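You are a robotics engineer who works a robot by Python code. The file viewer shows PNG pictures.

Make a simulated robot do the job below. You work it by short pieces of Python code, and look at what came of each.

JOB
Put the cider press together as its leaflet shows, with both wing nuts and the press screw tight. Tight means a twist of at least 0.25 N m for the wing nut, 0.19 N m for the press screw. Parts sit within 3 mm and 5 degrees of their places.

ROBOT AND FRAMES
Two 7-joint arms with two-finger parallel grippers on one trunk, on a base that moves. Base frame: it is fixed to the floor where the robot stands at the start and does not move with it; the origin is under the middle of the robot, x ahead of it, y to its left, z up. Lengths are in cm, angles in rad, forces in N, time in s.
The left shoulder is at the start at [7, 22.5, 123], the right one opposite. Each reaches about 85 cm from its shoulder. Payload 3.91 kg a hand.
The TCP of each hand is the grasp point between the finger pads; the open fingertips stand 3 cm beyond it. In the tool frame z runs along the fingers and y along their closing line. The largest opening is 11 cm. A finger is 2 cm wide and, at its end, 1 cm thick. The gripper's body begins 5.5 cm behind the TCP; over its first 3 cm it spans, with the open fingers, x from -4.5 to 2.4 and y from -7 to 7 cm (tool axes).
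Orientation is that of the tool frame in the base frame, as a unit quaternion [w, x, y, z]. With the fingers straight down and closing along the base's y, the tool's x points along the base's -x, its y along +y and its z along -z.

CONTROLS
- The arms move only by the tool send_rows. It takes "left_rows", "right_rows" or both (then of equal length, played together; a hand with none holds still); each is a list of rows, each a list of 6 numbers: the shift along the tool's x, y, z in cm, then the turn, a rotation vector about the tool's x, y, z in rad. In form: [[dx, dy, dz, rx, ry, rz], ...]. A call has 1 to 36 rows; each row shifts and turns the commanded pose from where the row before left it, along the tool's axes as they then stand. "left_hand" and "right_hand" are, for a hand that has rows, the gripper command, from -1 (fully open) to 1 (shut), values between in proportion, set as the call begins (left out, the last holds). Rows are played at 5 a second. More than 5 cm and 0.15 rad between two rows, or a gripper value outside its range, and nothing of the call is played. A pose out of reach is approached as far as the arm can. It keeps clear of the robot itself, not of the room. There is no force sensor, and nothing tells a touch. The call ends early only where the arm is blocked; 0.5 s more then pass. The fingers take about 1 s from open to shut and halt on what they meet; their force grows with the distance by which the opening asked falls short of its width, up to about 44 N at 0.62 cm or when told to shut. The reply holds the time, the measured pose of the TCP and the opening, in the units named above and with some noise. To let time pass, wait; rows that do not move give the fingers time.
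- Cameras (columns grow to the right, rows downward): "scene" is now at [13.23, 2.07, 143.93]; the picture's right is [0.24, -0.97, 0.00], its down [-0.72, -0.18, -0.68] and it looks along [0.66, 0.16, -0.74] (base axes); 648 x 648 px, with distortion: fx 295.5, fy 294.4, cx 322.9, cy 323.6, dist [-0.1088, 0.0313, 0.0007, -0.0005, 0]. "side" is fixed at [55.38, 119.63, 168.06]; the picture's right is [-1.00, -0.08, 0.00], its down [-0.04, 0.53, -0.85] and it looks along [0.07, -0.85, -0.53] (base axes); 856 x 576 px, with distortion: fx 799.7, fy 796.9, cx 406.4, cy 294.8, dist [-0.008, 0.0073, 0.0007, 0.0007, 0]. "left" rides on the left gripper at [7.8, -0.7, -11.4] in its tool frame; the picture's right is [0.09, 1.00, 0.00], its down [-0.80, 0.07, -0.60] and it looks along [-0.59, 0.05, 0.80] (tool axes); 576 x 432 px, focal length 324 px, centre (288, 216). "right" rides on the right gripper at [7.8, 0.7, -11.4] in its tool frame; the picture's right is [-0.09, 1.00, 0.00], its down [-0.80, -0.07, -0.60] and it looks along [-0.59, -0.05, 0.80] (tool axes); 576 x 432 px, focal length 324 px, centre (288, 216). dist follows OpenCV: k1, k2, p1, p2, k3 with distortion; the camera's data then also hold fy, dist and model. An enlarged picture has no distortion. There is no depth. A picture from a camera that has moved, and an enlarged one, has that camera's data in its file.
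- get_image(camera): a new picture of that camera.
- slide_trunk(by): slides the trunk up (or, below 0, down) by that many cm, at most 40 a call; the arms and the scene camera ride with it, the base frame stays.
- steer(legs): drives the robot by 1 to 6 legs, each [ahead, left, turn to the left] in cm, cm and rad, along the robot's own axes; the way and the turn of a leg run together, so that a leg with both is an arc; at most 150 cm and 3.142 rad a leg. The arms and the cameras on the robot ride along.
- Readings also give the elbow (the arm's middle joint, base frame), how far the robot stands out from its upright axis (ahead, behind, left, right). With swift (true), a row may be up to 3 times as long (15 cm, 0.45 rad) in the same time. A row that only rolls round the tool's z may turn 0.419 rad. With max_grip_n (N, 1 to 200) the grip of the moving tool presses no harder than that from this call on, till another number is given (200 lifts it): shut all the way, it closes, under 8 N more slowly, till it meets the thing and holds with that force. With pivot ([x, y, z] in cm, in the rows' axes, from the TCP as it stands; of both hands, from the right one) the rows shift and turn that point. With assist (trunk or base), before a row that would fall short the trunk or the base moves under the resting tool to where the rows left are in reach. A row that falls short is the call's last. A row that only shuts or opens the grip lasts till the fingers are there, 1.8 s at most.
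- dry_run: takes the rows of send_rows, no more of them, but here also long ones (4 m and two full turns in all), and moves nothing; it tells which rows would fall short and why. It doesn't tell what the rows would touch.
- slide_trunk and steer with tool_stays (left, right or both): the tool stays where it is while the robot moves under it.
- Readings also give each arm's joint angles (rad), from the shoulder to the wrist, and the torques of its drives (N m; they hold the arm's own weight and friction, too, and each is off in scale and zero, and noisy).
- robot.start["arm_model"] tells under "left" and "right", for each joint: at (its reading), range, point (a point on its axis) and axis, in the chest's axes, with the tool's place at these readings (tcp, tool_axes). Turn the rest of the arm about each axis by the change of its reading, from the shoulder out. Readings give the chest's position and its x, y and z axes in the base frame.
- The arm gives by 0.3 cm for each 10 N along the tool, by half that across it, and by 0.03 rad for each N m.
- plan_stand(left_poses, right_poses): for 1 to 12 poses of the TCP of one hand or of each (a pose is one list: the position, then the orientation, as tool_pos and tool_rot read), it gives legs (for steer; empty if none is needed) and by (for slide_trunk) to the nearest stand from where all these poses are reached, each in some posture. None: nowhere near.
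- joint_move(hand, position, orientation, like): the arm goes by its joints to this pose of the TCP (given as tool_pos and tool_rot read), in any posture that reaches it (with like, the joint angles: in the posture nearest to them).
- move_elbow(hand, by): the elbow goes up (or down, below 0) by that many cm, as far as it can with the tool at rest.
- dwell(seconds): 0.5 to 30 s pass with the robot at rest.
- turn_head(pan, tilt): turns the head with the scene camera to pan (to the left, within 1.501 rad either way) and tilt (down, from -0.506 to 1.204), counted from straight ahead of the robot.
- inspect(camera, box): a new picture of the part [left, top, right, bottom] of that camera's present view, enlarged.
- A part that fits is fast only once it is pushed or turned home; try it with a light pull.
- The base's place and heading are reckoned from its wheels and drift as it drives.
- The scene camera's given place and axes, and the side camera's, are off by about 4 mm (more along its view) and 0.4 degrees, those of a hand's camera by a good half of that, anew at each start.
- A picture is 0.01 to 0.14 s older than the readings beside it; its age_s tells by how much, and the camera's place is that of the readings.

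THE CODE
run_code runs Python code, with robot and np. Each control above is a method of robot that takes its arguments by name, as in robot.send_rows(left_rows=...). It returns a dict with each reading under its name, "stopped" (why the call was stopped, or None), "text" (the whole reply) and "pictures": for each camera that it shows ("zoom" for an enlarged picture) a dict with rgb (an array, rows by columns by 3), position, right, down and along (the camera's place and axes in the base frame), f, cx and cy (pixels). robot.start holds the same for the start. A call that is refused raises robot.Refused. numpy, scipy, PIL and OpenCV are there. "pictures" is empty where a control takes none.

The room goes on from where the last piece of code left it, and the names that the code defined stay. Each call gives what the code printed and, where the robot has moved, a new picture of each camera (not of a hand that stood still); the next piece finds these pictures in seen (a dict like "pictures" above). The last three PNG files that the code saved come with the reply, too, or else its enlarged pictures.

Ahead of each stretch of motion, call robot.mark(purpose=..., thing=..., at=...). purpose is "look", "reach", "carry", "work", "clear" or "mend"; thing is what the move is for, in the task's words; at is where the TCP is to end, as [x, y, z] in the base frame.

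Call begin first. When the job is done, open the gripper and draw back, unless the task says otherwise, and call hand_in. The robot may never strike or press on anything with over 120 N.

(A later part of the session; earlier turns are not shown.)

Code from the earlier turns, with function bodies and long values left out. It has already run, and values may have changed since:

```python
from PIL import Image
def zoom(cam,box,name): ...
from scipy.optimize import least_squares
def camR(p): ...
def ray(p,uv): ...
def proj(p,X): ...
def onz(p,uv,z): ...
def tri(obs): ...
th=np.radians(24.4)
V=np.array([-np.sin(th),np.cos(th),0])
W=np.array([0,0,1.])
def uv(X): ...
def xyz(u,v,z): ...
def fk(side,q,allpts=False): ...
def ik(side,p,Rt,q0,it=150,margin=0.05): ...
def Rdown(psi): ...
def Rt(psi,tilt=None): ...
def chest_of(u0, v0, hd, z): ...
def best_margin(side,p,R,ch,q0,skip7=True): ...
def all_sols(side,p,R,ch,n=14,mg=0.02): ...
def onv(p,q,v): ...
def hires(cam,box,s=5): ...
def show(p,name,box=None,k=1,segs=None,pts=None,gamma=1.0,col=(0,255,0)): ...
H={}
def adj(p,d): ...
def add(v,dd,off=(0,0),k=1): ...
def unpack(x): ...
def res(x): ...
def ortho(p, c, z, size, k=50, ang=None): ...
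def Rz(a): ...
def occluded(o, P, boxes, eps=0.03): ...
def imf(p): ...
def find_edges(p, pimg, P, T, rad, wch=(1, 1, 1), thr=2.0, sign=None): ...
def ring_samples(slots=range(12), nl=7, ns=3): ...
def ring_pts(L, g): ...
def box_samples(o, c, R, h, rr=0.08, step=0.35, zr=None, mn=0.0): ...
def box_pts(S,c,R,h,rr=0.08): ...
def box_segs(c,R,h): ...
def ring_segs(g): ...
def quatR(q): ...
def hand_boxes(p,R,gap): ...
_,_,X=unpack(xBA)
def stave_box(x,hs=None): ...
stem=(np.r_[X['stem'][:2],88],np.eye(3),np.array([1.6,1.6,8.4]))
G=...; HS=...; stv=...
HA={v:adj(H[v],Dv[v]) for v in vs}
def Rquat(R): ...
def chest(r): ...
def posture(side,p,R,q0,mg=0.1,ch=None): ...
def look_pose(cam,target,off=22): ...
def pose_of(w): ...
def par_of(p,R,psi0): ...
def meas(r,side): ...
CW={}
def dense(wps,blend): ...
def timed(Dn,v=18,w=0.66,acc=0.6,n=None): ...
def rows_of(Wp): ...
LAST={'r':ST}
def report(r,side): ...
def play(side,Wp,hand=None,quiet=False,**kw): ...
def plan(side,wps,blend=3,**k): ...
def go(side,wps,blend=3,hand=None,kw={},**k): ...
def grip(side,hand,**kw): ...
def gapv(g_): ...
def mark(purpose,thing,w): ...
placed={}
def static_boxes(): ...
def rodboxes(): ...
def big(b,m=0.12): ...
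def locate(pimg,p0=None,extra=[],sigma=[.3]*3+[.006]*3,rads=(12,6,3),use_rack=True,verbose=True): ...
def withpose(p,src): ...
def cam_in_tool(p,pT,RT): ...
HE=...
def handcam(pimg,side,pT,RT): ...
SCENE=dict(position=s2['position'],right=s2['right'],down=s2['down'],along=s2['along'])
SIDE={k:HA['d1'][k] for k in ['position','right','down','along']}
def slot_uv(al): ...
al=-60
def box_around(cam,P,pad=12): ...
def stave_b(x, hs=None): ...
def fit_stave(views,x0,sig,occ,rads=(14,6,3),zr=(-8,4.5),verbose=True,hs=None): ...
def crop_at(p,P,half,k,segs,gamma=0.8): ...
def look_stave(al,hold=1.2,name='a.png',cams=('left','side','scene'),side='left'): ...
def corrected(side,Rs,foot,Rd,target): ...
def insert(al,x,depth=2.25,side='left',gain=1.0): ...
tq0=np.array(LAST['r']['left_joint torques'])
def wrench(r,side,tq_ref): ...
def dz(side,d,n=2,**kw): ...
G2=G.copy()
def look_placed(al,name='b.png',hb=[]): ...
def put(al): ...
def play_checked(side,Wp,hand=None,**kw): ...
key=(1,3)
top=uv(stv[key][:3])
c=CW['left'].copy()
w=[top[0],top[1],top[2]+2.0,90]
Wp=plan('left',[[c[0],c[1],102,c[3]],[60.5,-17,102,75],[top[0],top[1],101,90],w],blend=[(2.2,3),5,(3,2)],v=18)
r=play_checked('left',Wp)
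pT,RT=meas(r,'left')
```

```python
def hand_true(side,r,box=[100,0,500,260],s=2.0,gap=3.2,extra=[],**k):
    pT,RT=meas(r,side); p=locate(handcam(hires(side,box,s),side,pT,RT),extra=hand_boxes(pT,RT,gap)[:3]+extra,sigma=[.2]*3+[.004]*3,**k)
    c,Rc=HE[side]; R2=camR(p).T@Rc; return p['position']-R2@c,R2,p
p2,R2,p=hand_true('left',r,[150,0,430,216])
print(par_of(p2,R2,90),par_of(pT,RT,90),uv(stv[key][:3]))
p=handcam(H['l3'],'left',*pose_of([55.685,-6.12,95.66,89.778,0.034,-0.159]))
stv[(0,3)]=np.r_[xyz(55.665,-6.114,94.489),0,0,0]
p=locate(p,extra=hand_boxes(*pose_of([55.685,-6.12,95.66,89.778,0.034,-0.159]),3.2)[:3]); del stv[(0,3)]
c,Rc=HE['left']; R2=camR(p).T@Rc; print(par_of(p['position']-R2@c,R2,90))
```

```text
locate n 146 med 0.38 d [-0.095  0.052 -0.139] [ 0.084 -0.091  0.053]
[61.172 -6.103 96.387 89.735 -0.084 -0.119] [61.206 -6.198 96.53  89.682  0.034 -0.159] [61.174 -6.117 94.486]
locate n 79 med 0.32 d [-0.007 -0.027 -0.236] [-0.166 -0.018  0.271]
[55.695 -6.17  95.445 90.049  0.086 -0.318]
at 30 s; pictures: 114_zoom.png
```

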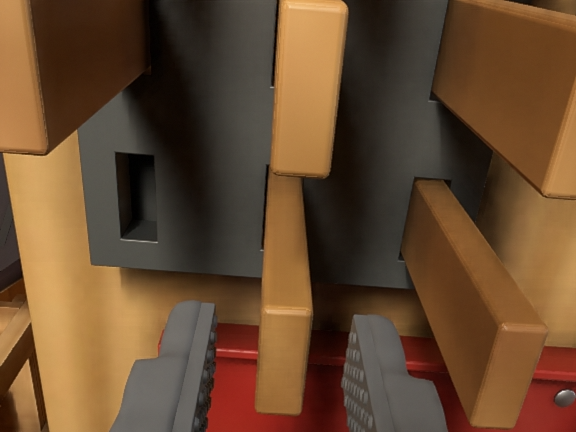

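```python
def surf(h,st=0.5):
    ax=[np.linspace(-a,a,max(2,int(2*a/st)+1)) for a in h]; g=np.stack(np.meshgrid(*ax,indexing='ij'),-1).reshape(-1,3)
    return g[(np.abs(np.abs(g)-h)<1e-6).any(1)]
def sdf(P,b):
    q=np.abs((P-b[0])@b[1])-b[2]; return np.linalg.norm(np.maximum(q,0),axis=1)+np.minimum(q.max(1),0)
def hand_pts(gap,held=None):
    B=[((0,s*(gap/2+.55),1.75),(1,.55,1.25)) for s in(-1,1)]+[((0,s*(gap/2+.85),-2.5),(1.15,.85,3)) for s in (-1,1)]+[((0,0,-8.2),(2.5,max(5.7,gap/2+1.7),2.7)),((-3.4,0,-9),(1.1,2,2.5)),((8.3,0,-12),(2.3,2.3,2.3)),((0,0,-18),(5,5,7))]
    P=[surf(np.array(h),0.5 if i<5 else 1.0)+c for i,(c,h) in enumerate(B)]
    if held is not None: P.append(held)
    return np.concatenate(P)
def obstacles(skip=None):
    o={('rack',k):stave_box(v) for k,v in stv.items() if k!=skip}; o.update({('ring',k*30):stave_box(v) for k,v in placed.items() if k!=skip})
    for n in ['rodL','rodR']: o[n]=(np.r_[X[n][:2],X[n][2]-10.5],Rz(th),np.array([.5,.5,10.5]))
    if stem is not None: o['stem']=stem
    o.update(EXTRA); return o
EXTRA={}
def clearance(Wp,P,obs,top=4,sub=3):
    Wd=np.concatenate([np.linspace(a,b,sub,endpoint=False) for a,b in zip(Wp[:-1],Wp[1:])]+[Wp[-1:]]); best={}
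    for i,w in enumerate(Wd):
        p,R=pose_of(w); Q=p+P@R.T
        for k,b in obs.items():
            d=sdf(Q,b).min()
            if k not in best or d<best[k][0]: best[k]=(round(float(d),2),round(i/sub,1))
    o=sorted(best.items(),key=lambda kv:kv[1][0]); print('clear',len(Wp)-1,'rows',o[:top]); return o[0][1][0]
def held_stave(hold): return surf(np.array([HS[1],HS[0],HS[2]]))+[0,0,hold+HS[2]]
def polar(al,r,t=0):
    a=np.radians(al); c=uv(G[:3]); return [c[0]+r*np.cos(a)-t*np.sin(a),c[1]+r*np.sin(a)+t*np.cos(a)]
def carry_stave(key,al,psi,hold,via,blend,footz=86.8,lift=None,do=True):
    sl=slot_uv(al); c=CW['left']; zt=footz+14+hold
    hov=[sl[0],sl[1],sl[2]+14+hold+0.85,psi]
    wps=[[c[0],c[1],lift or zt,c[3]]]+[[v[0],v[1],v[3] if len(v)>3 else zt,v[2]] for v in via]+[hov]
    Wp=plan('left',wps,blend=blend,v=16)
    m=clearance(Wp,hand_pts(1.15,held_stave(hold)),obstacles(key))
    if not do: return Wp
    assert m>0.6
    r=grip('left',1,max_grip_n=30,quiet=True); del stv[key]
    mark('carry','stave to its slot',hov)
    return play_checked('left',Wp)
al=-90; hold=1.9
r=carry_stave(key,al,0,hold,[[60.5,-20,58],polar(al,4,-1.2)+[4],polar(al,8.014)+[0]],[(3,3),6,3,(2,1.2)])
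tq0=np.array(r['left_joint torques'])
x,vs_=look_stave(al,hold)
```

```text
clear 18 rows [(('ring', 300), (1.0, 17.0)), ('rodR', (1.85, 17.0)), ('rodL', (2.86, 6.0)), (('rack', (1, 2)), (2.87, 0.0))]
left t 37.1 stop None meas [ 66.684 -35.564 100.6    -0.162  -0.024   0.112] err [ 0.    -0.102 -0.061 -0.162 -0.024  0.112] gap 1.09 q [ 1.65  0.03 -2.15  1.11 -1.07  0.32  0.  ] elb [ 57. -10. 139.] chest z 137.95
locate n 51 med 0.09 d [ 0.007 -0.075 -0.02 ] [-0.065 -0.007  0.085]
locate n 198 med 0.06 d [ 0.05  -0.079 -0.179] [-0.026  0.003 -0.045]
fit n [('left', 36), ('side', 34), ('scene', 48)] med 0.17 sd [0.011 0.01  0.015] [0.095 0.108 0.236]
foot: radial 0.183 tang 0.011 above 0.755 | lean r -0.07 t -0.20 yaw -1.45 deg | foot in tool [-0.02   0.074 15.934]
at 37 s; pictures: scene, left, side, a.png
```

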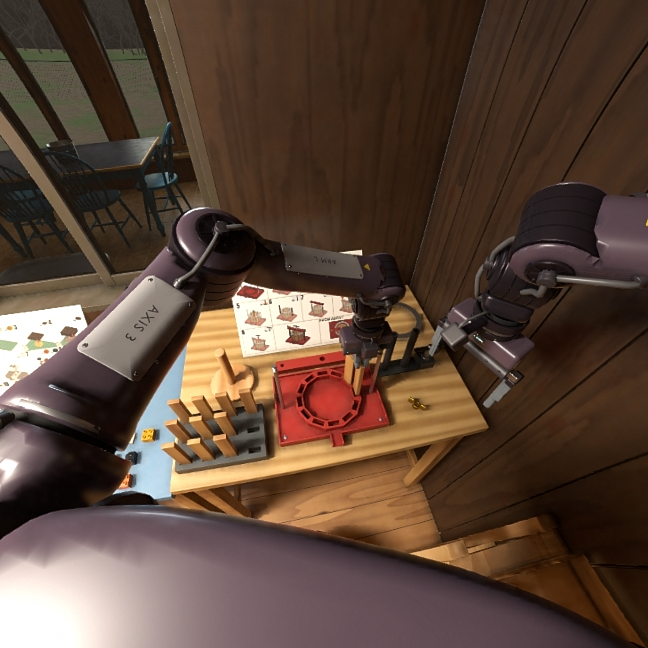

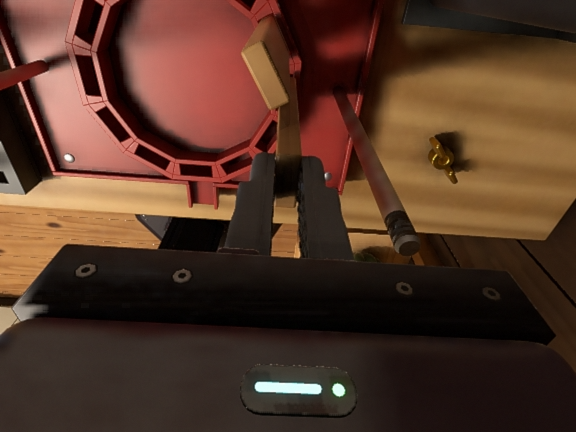

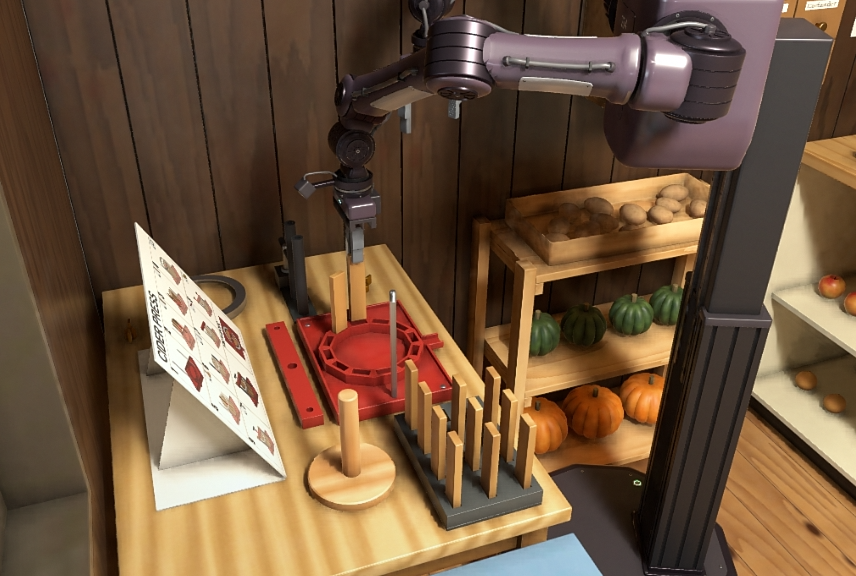

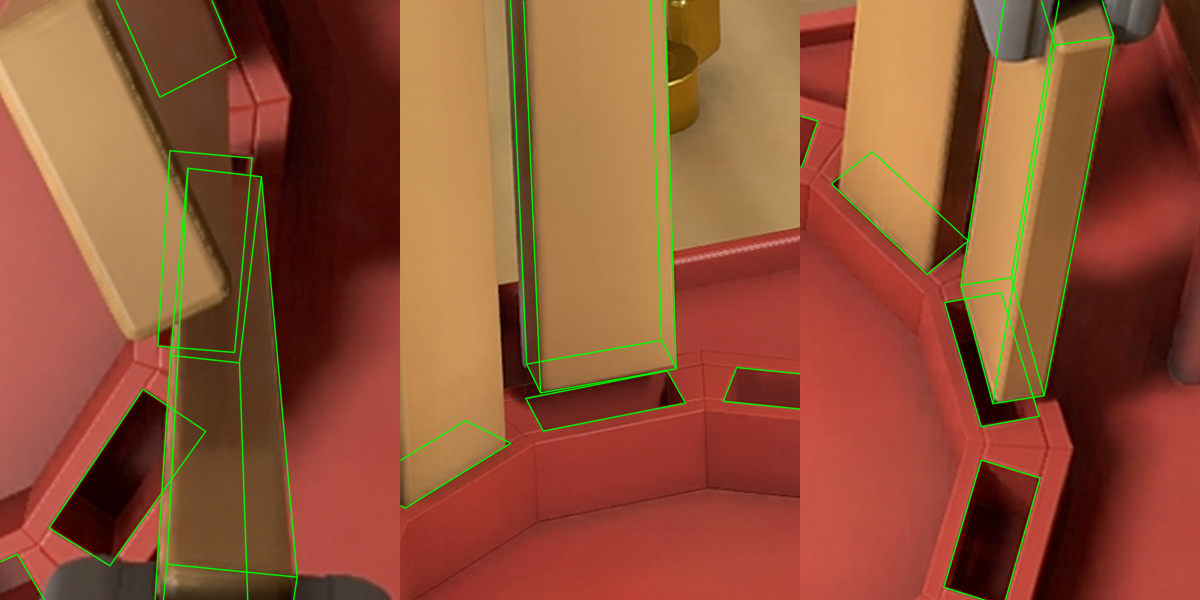

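```python
import inspect as _i
def refit(al,x,vs_,side='left'):
    pT,RT=meas(LAST['r'],side); a=G[3]+np.radians(al); yw=np.arctan2(RT[1,1],RT[0,1]); yw=a+((yw-a+np.pi/2)%np.pi-np.pi/2)
    x0=np.r_[x[:3],0,0,(a+yw)/2]
    x=fit_stave(vs_,x0,np.array([.3,.3,.4,.005,.005,.0008]),hand_boxes(pT,RT,1.15)+rodboxes()+[stem]+[big(b) for b in static_boxes()],rads=(4,3))
    S0=xyz(*slot_uv(al)); er=np.array([np.cos(a),np.sin(a),0]); et=np.cross(W,er); d=x[:3]-S0; Rs=stave_b(x)[1]
    print('REFIT foot: radial %.3f tang %.3f above %.3f | lean r %.2f t %.2f yaw %.2f'%(d@er,d@et,d[2],np.degrees(Rs[:,2]@er),np.degrees(Rs[:,2]@et),np.degrees(x[5]-a)))
    return x
def seat(al,x):
    mark('work','seat the stave in its slot',np.r_[CW['left'][:2],CW['left'][2]-3.0])
    r0=LAST['r']; z0=meas(r0,'left')[0][2]; h=x[2]-G[2]
    r=insert(al,x,depth=2.15); dn=z0-meas(r,'left')[0][2]; F=wrench(r,'left',np.array(r0['left_joint torques']))
    print('depth',round(dn-h,2),'wrench',F)
    return abs(dn-h-2.0)<0.2 and abs(F[2])<14 and not r['stopped']
x=refit(al,x,vs_)
ok=seat(al,x); print(ok)
p=withpose(hires('side',[300,215,420,335],6),SIDE); show(p,'a.png',gamma=.8)
```

```text
fit n [('left', 39), ('side', 43), ('scene', 51)] med 0.18 sd [0.01  0.009 0.015] [0.089 0.1   0.23 ]
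REFIT foot: radial 0.183 tang 0.009 above 0.754 | lean r -0.07 t -0.19 yaw -1.48
left t 38.5 stop None meas [ 66.69  -35.479  97.97    1.366   0.249  -0.061] err [-0.034 -0.182  0.213 -0.11   0.182  0.132] gap 1.09 q [ 1.59  0.   -2.17  1.05 -1.04  0.3   0.  ] elb [ 58. -11. 137.] chest z 137.96
depth 1.88 wrench [ 0.289 -2.016 -7.048  0.339  0.006 -0.106]
True
at 39 s; pictures: scene, left, side, a.png
```

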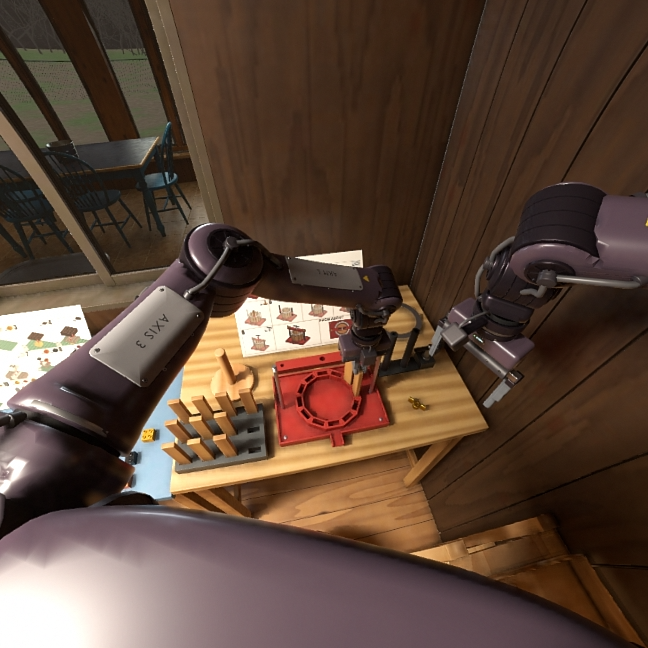

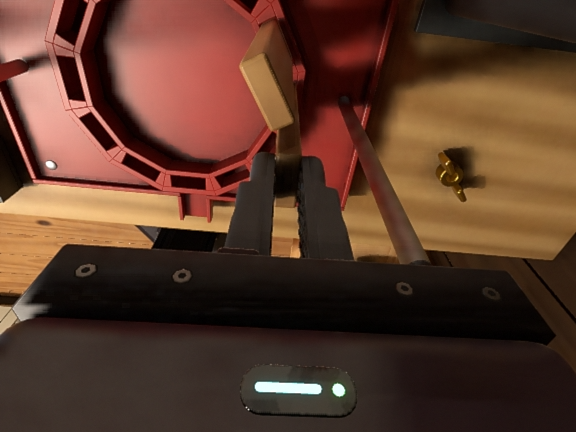

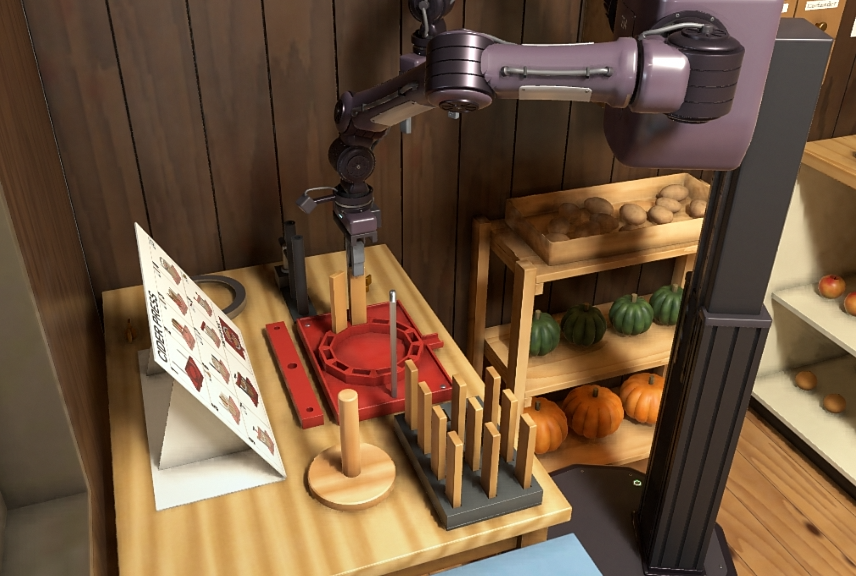

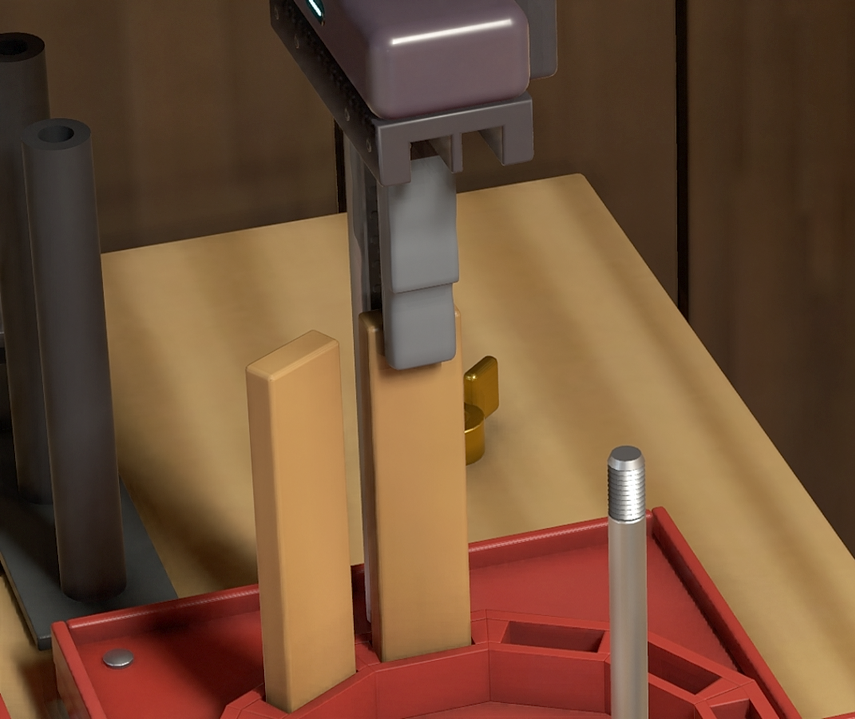

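```python
def fit_stave(views,x0,sig,occ,rads=(14,6,3),zr=(-8,4.5),verbose=True,hs=None):
    x=np.array(x0,float)
    for rad in rads:
        M=[]
        for p in views:
            b=stave_b(x,hs); o=p['position']; S_=box_samples(o,*b,step=0.25,zr=zr)
            P,T=box_pts(S_,*b); m=~occluded(o,P,occ)
            if not m.any(): continue
            ok,q,n=find_edges(p,p,P[m],T[m],rad,wch=(.5,1,.6),thr=4)
            if ok.any(): M.append((p,S_[m][ok],q[ok],n[ok]))
        c=max(0.8,rad/5)
        def f(x):
            e=np.concatenate([((proj(p,box_pts(S_,*stave_b(x,hs))[0]).reshape(-1,2)-q)*n).sum(1) for p,S_,q,n in M])
            return np.r_[np.sign(e)*c*np.sqrt(np.log1p((e/c)**2)),(x-x0)/sig]
        s=least_squares(f,x,x_scale='jac'); x=s.x
    J=s.jac; sd_=np.sqrt(np.diag(np.linalg.inv(J.T@J)))
    if verbose: print('fit n',[(m[0]['cam'],len(m[1])) for m in M],'med',np.median(np.abs(s.fun)).round(2),'sd',sd_[:3],np.degrees(sd_[3:]))
    return x
def fetch(al_prev,key,hold,via,blend,psi=90,zt=102,do=True):
    top=uv(stv[key][:3]); c=CW['left'].copy(); w=[top[0],top[1],top[2]+hold+0.13,psi]
    wps=[[c[0],c[1],zt,c[3]]]+[[v[0],v[1],v[3] if len(v)>3 else zt,v[2]] for v in via]+[[top[0],top[1],101,psi],w]
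    Wp=plan('left',wps,blend=blend,v=18); put(al_prev)
    m=clearance(Wp,hand_pts(3.2),obstacles())
    if not do: return Wp
    assert m>0.55
    mark('clear','let go of the stave',c); grip('left',gapv(3.2),quiet=True)
    mark('reach','next stave',w)
    return play_checked('left',Wp)
key=(2,3); hold=1.2
r=fetch(al,key,hold,[[60,-17,60]],[(2.2,3),6,(3,2)])
al=-30
r=carry_stave(key,al,60,hold,[[60.3,-13,80],[64,-24,66],polar(al,4.5,1.0)+[60],polar(al,8.014)+[60]],[(3,2.5),4,4,3,(2,1.2)])
x,vs_=look_stave(al,hold); x=refit(al,x,vs_)
```

```text
clear 17 rows [('rodR', (0.28, 0.0)), ('rodL', (0.42, 12.0)), (('ring', 270), (0.83, 1.3)), (('rack', (2, 3)), (1.02, 15.7))]
Traceback (most recent call last):
  File "code34", line 31, in <module>
    r=fetch(al,key,hold,[[60,-17,60]],[(2.2,3),6,(3,2)])
  File "code34", line 26, in fetch
    assert m>0.55
           ^^^^^^
AssertionError
at 39 s; pictures: none, as the robot has not moved
```

```python
def clearance(Wp,P,obs,top=4,sub=3,skip0=0):
    Wd=np.concatenate([np.linspace(a,b,sub,endpoint=False) for a,b in zip(Wp[:-1],Wp[1:])]+[Wp[-1:]]); best={}; first={}
    for i,w in enumerate(Wd):
        p,R=pose_of(w); Q=p+P@R.T
        for k,b in obs.items():
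            d=sdf(Q,b).min()
            if i==0: first[k]=d
            if k not in best or d<best[k][0]: best[k]=(round(float(d),2),round(i/sub,1))
    o=sorted(best.items(),key=lambda kv:kv[1][0]); print('clear',len(Wp)-1,'rows',o[:top])
    return min([v[0] for k,v in o if v[0]<first[k]-0.02]+[9])
r=fetch(al,key,hold,[[58.7,-14,70]],[(2.2,3),6,(3,2)])
al=-30
r=carry_stave(key,al,60,hold,[[59.5,-14,80],polar(al,3,1.0)+[60],polar(al,8.014)+[60]],[(3,2.5),5,4,(2,1.2)])
x,vs_=look_stave(al,hold); x=refit(al,x,vs_)
```

```text
clear 17 rows [('rodR', (0.28, 0.0)), (('ring', 270), (0.82, 1.3)), (('rack', (2, 3)), (1.02, 15.7)), ('rodL', (1.73, 12.3))]
left t 44.7 stop None meas [66.716 -6.326 95.66  89.682  0.187  0.288] err [ 0.028 -0.208 -0.161 -0.318  0.187  0.288] gap 3.18 q [ 1.54  0.97 -2.07  1.76 -1.06 -0.11  1.18] elb [ 57.  17. 137.] chest z 137.98
clear 15 rows [(('ring', 300), (1.0, 14.0)), ('rodL', (2.24, 5.3)), (('rack', (2, 2)), (2.86, 0.0)), (('rack', (1, 2)), (4.24, 0.0))]
left t 50.9 stop None meas [ 73.591 -31.45   99.87   60.17   -0.077   0.085] err [-0.034  0.005 -0.091  0.17  -0.077  0.085] gap 1.11 q [ 1.55  0.1  -2.06  0.89 -1.16  0.28  0.76] elb [ 59.  -8. 137.] chest z 138.1
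locate n 50 med 0.12 d [ 0.031 -0.02  -0.041] [-0.017 -0.079  0.019]
locate n 186 med 0.06 d [ 0.108 -0.064 -0.032] [-0.017 -0.006 -0.042]
fit n [('left', 49), ('side', 56), ('scene', 43)] med 0.2 sd [0.006 0.014 0.017] [0.133 0.061 0.166]
foot: radial 0.030 tang -0.043 above 0.781 | lean r -0.02 t -0.13 yaw -0.40 deg | foot in tool [-0.053  0.042 15.178]
fit n [('left', 45), ('side', 57), ('scene', 44)] med 0.3 sd [0.006 0.014 0.016] [0.122 0.06  0.045]
REFIT foot: radial 0.026 tang -0.038 above 0.786 | lean r 0.03 t -0.17 yaw 0.06
at 51 s; pictures: scene, left, side, a.png
```

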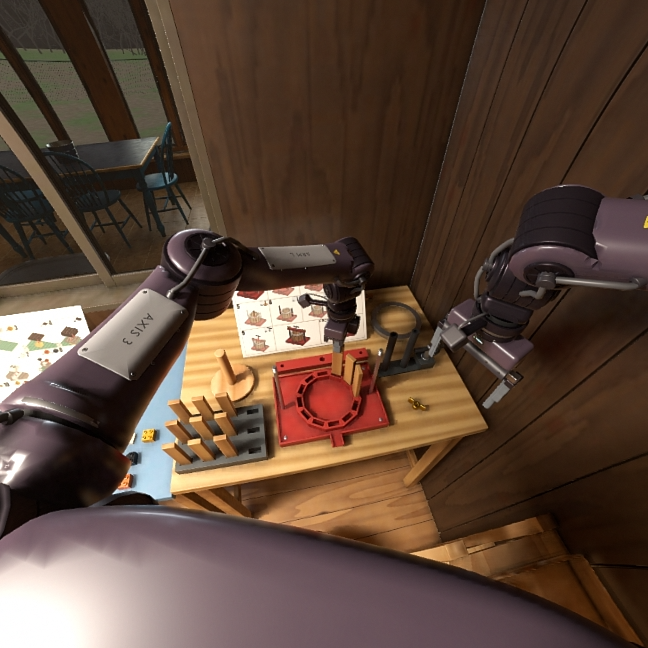

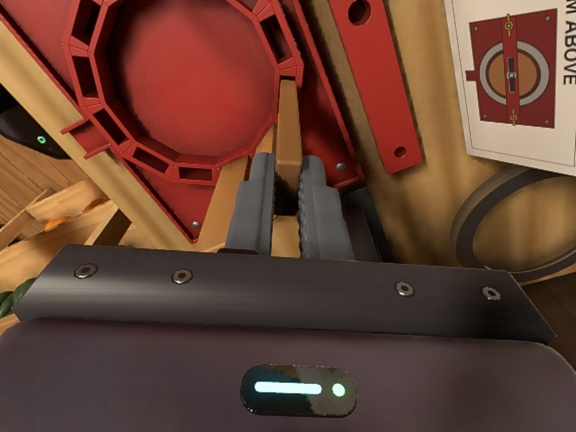

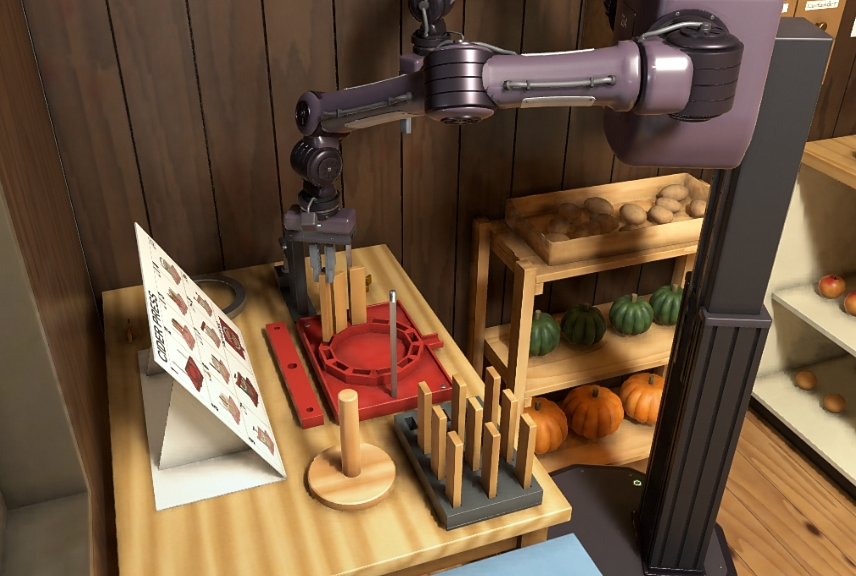

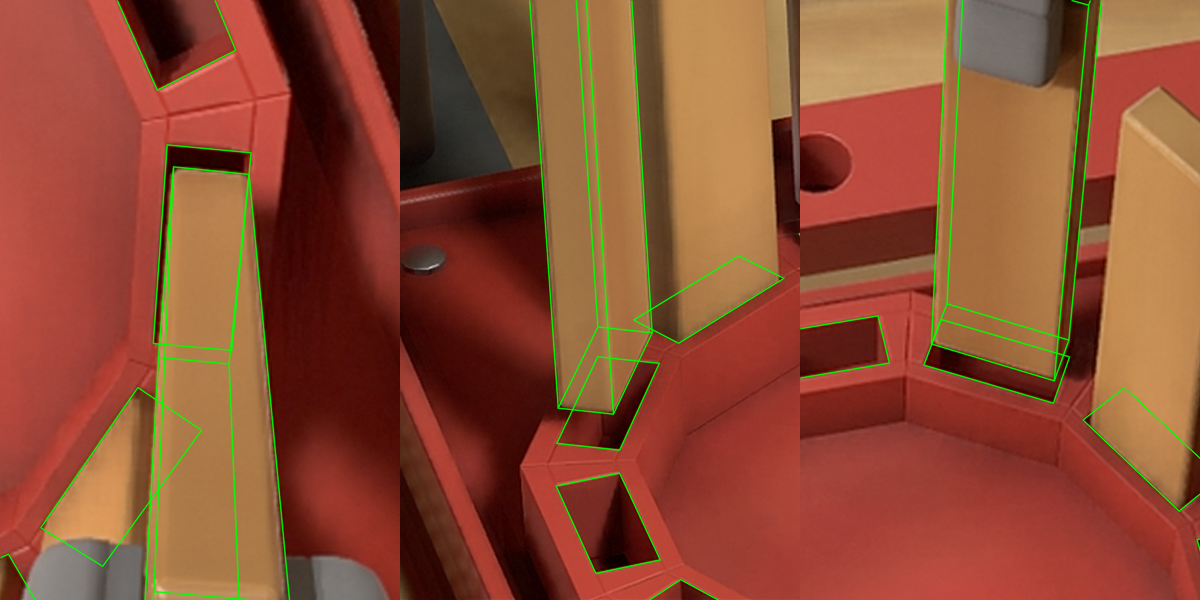

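```python
H['l4']=withpose(hires('left',[300,0,576,280],3),vs_[0])
assert seat(al,x)
key=(0,2)
r=fetch(al,key,hold,[[59,-16,78]],[(2.2,3),8,(3,2)])
al=0
r=carry_stave(key,al,90,hold,[[58.5,-17,90],polar(al,3,1.2)+[90],polar(al,8.014)+[90]],[(3,3),7,4,(2,1.2)])
x,vs_=look_stave(al,hold); x=refit(al,x,vs_)
show(H['l4'],'b.png',gamma=.8)
```

```text
left t 52.5 stop None meas [ 73.505 -31.542  97.25   60.17   -0.154   0.17 ] err [-0.133 -0.176  0.225  0.231 -0.127  0.337] gap 1.11 q [ 1.49  0.07 -2.08  0.82 -1.12  0.28  0.74] elb [ 58.  -9. 135.] chest z 138.1
depth 1.83 wrench [ 1.457 -1.704 -8.034  0.247  0.116  0.093]
clear 16 rows [(('ring', 330), (0.99, 0.0)), (('rack', (0, 2)), (1.02, 14.3)), (('ring', 300), (1.71, 0.0)), (('rack', (1, 2)), (1.84, 16.0))]
left t 57.7 stop None meas [55.587 -0.333 95.87  89.937  0.062  0.096] err [-0.078 -0.031  0.05  -0.063  0.062  0.096] gap 3.2 q [ 1.52  1.28 -2.15  2.14 -1.03 -0.34  1.2 ] elb [ 52.  24. 136.] chest z 138.21
clear 17 rows [(('ring', 330), (1.0, 16.0)), (('rack', (1, 2)), (2.79, 0.0)), (('rack', (0, 1)), (2.87, 0.0)), ('rodL', (3.61, 9.7))]
left t 64.8 stop None meas [ 74.594 -27.447  99.74   89.937  -0.096   0.062] err [-0.105  0.001 -0.221 -0.063 -0.096  0.062] gap 0.0 q [ 1.55  0.24 -2.    1.   -1.18  0.21  1.23] elb [ 60.  -4. 136.] chest z 138.05
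locate n 29 med 0.08 d [0.094 0.019 0.027] [-0.01  -0.077 -0.053]
locate n 158 med 0.07 d [ 0.058 -0.055 -0.08 ] [-0.023 -0.004 -0.029]
fit n [('left', 32), ('side', 21), ('scene', 18)] med 0.16 sd [0.012 0.014 0.023] [0.315 0.163 0.251]
foot: radial -0.079 tang 0.115 above -0.008 | lean r -0.09 t 0.21 yaw 0.12 deg | foot in tool [ 0.097 -0.001 15.837]
fit n [('left', 25), ('side', 26), ('scene', 16)] med 0.14 sd [0.01  0.014 0.02 ] [0.242 0.11  0.045]
REFIT foot: radial -0.079 tang 0.114 above -0.016 | lean r -0.06 t -0.08 yaw -0.03
at 65 s; pictures: scene, left, side, a.png, b.png
```

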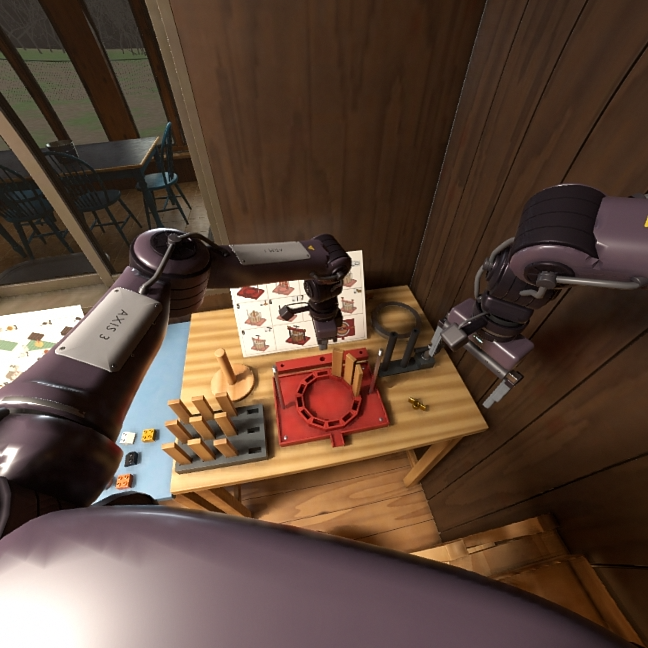

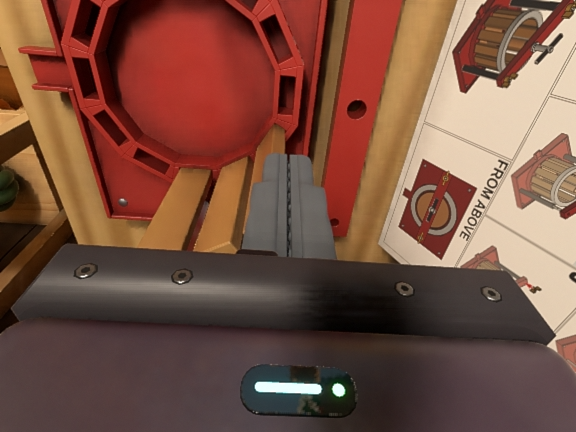

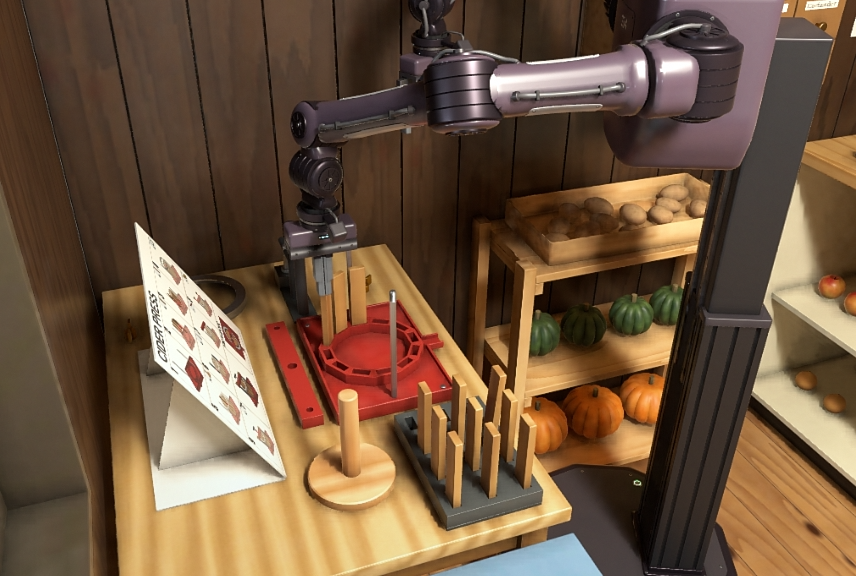

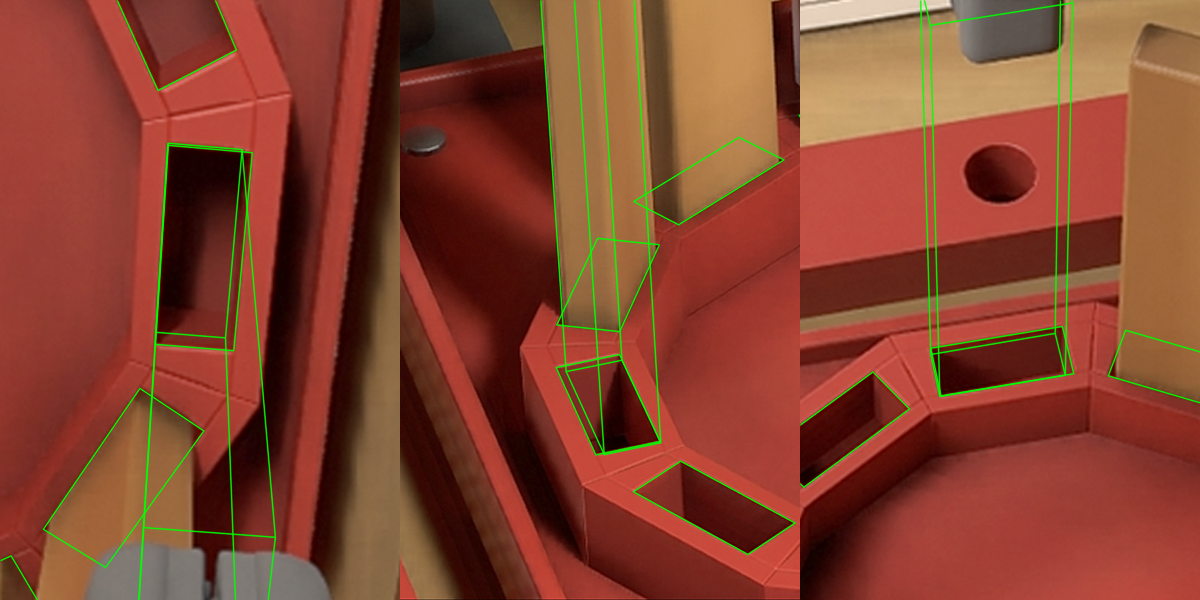

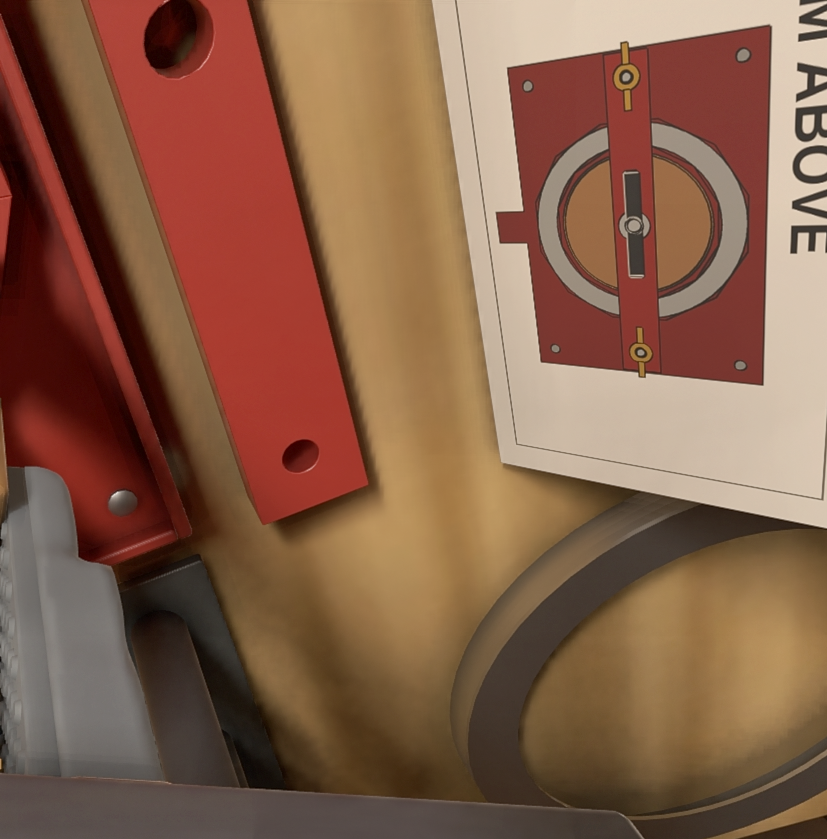

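```python
print(LAST['r']['text'])
stv[(0,2)]=np.r_[xyz(55.665,-0.302,94.49),0,0,0]
pd_=withpose(hires('side',[385,350,560,535],6),SIDE); ps_=hires('scene',[160,370,290,480],6); ps_=locate(ps_,withpose(ps_,SCENE),sigma=[.15]*3+[.001]*3)
sg=[s_ for v in stv.values() for s_ in box_segs(*stave_box(v))]
show(pd_,'a.png',segs=sg); show(ps_,'b.png',segs=sg,k=1.3)
```

```text
t: 64.8
left_tool_pos: [79.27, 5.82, 99.74]
left_tool_rot: [0.0, 0.542, 0.84, 0.001]
left_finger_gap: 0.0
left_joint angles: [1.548, 0.243, -2.002, 0.997, -1.183, 0.206, 1.225]
left_joint torques: [26.67, 0.2, 4.49, -2.1, 0.01, 0.01, 0.05]
left_elbow: [56.35, 20.95, 136.49]
right_tool_pos: [63.31, -21.9, 120.01]
right_tool_rot: [0.0, 0.371, 0.928, 0.002]
right_finger_gap: 11.0
right_joint angles: [2.285, 0.604, -2.14, 2.007, -1.21, 0.461, -2.63]
right_joint torques: [13.35, -1.07, 6.31, -3.02, -0.03, 0.11, -0.09]
right_elbow: [46.78, -45.45, 153.78]
left joints allow a turn about the tool's z of: [4.538, -1.92]
trunk travel left (down, up): [-87.5, 6.5]
robot x, y, heading: [19.92, -7.22, -0.001]
stands out: [65.8, 26.5, 35.9, 45.8]
chest position: [20.32, -7.16, 138.05]
chest axes: [[1.0, -0.0008, -0.0047], [0.0008, 1.0, 0.0003], [0.0047, -0.0003, 1.0]]
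head pan, tilt: [0.241, 0.826]
locate n 365 med 0.36 d [ 0.248 -0.128 -0.025] [0.01  0.091 0.075]
at 65 s; pictures: a.png, b.png
```

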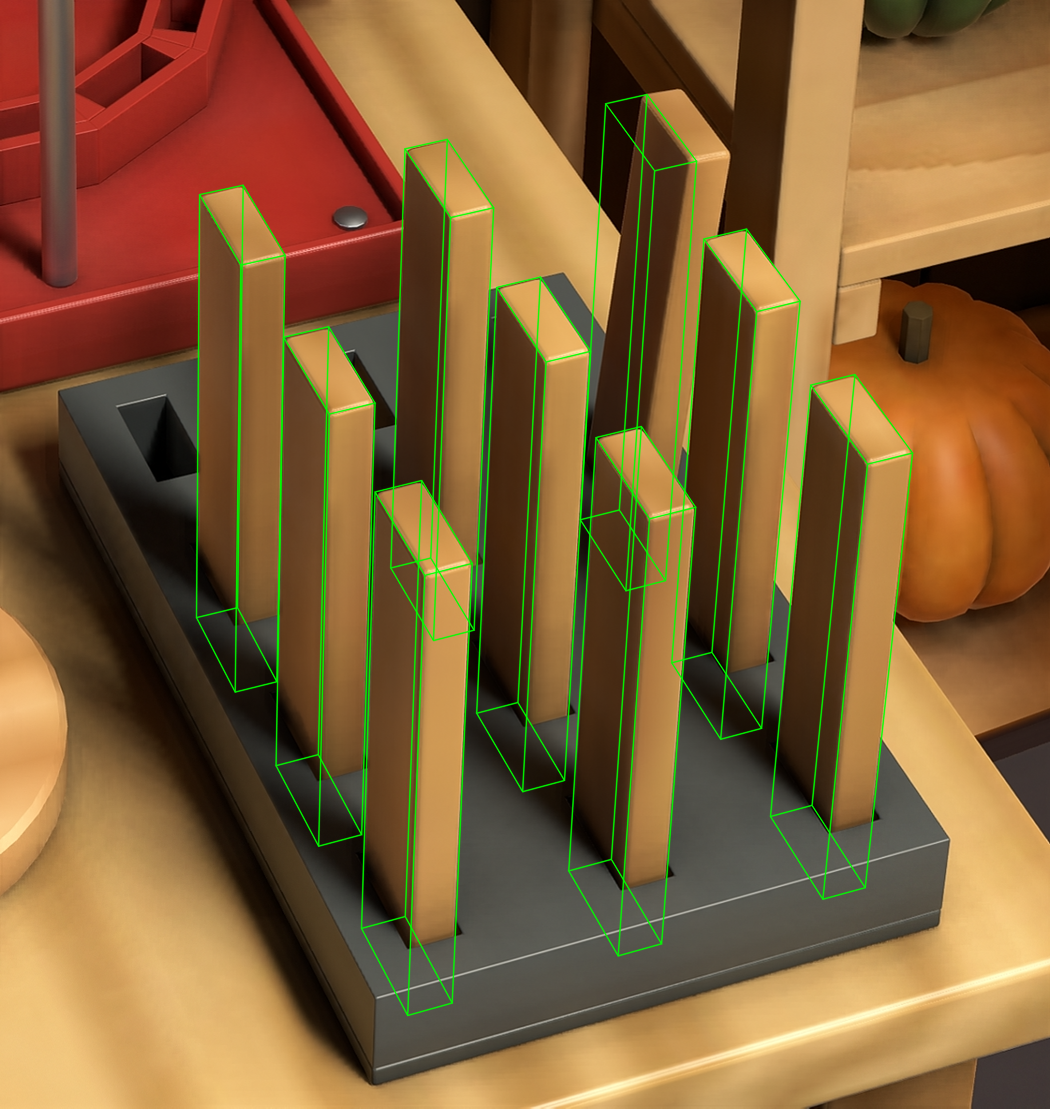

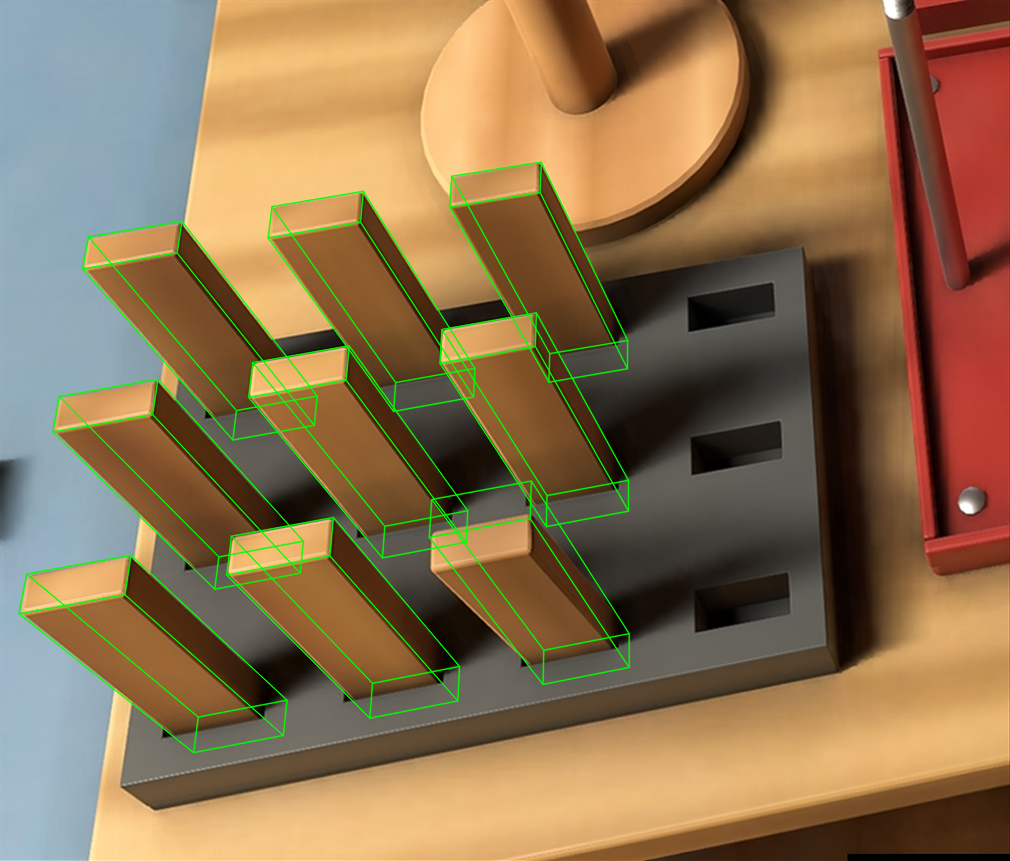

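```python
key=(0,2); tmp=stv.pop(key)
x0=np.r_[xyz(55.75,-0.3,80.5),*(-np.radians(4.5)*V)[:2],th]
xl=fit_stave([pd_,ps_],x0,np.array([.1,.1,.1,.05,.05,.02]),[big(b) for b in static_boxes()],zr=(-3,8))
b=stave_b(xl); tp=b[0]+b[1][:,2]*7; print(uv(xl[:3]),uv(tp))
print('rack top',uv(tri([(pd_,(948,839)),(ps_,np.array((121,785))/1.3)])[0]),tri([(pd_,(948,839)),(ps_,np.array((121,785))/1.3)])[1])
stv[key]=np.r_[tp,xl[3],xl[4],0]
c=CW['left'].copy(); w=[55.62,-0.30,95.8,90]
Wp=plan('left',[[c[0]-3,c[1],102,90],[58.5,-18,102,90],[w[0],w[1],101,90],w],blend=[2,7,(3,2)],v=16)
m=clearance(Wp,hand_pts(4.6),obstacles())
```

```text
fit n [('side', 36), ('scene', 55)] med 0.11 sd [0.02  0.054 0.012] [0.24  0.095 0.297]
[55.735 -0.362 80.522] [54.658 -0.361 94.481]
rack top [53.705 14.065 82.846] [0.005199488901408017, 0.005199488901418135]
clear 16 rows [(('rack', (0, 2)), (0.76, 15.7)), (('rack', (1, 2)), (1.27, 16.0)), (('ring', 330), (2.31, 0.0)), ('rodL', (2.6, 7.3))]
at 65 s; pictures: none, as the robot has not moved
```

```python
mark('mend','stave that the grip missed',w)
r=play_checked('left',Wp,hand=gapv(4.6))
show(hires('left',[190,60,390,260],3),'a.png')
def close_on(side,lo,hi,force=30):
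    t0=LAST['r']['t']; r=grip(side,1,max_grip_n=force,quiet=True); g1=r[side+'_finger_gap']; print('grip: gap',g1,'after',round(r['t']-t0,1),'s')
    n=0
    while g1>hi and n<2:
        r=robot.dwell(seconds=0.5); LAST['r']=r; g1=r[side+'_finger_gap']; n+=1; print('  waited: gap',g1)
    assert lo<=g1<=hi,g1
    return r
r=close_on('left',1.0,1.14); report(r,'left')
show(hires('left',[190,60,390,260],3),'b.png')
```

```text
left t 69.0 stop None meas [55.653 -0.286 95.69  89.937 -0.096  0.062] err [ 0.033  0.014 -0.11  -0.063 -0.096  0.062] gap 4.61 q [ 1.47  1.28 -2.1   2.14 -1.04 -0.35  1.19] elb [ 51.  25. 136.] chest z 138.11
grip: gap 1.13 after 2.8 s
left t 71.8 stop None meas [55.628 -0.22  95.66  89.937  0.193 -0.124] err [ 0.008  0.08  -0.14  -0.063  0.193 -0.124] gap 1.13 q [ 1.5   1.29 -2.13  2.14 -1.02 -0.34  1.19] elb [ 51.  25. 137.] chest z 138.26
at 72 s; pictures: scene, left, side, a.png, b.png
```

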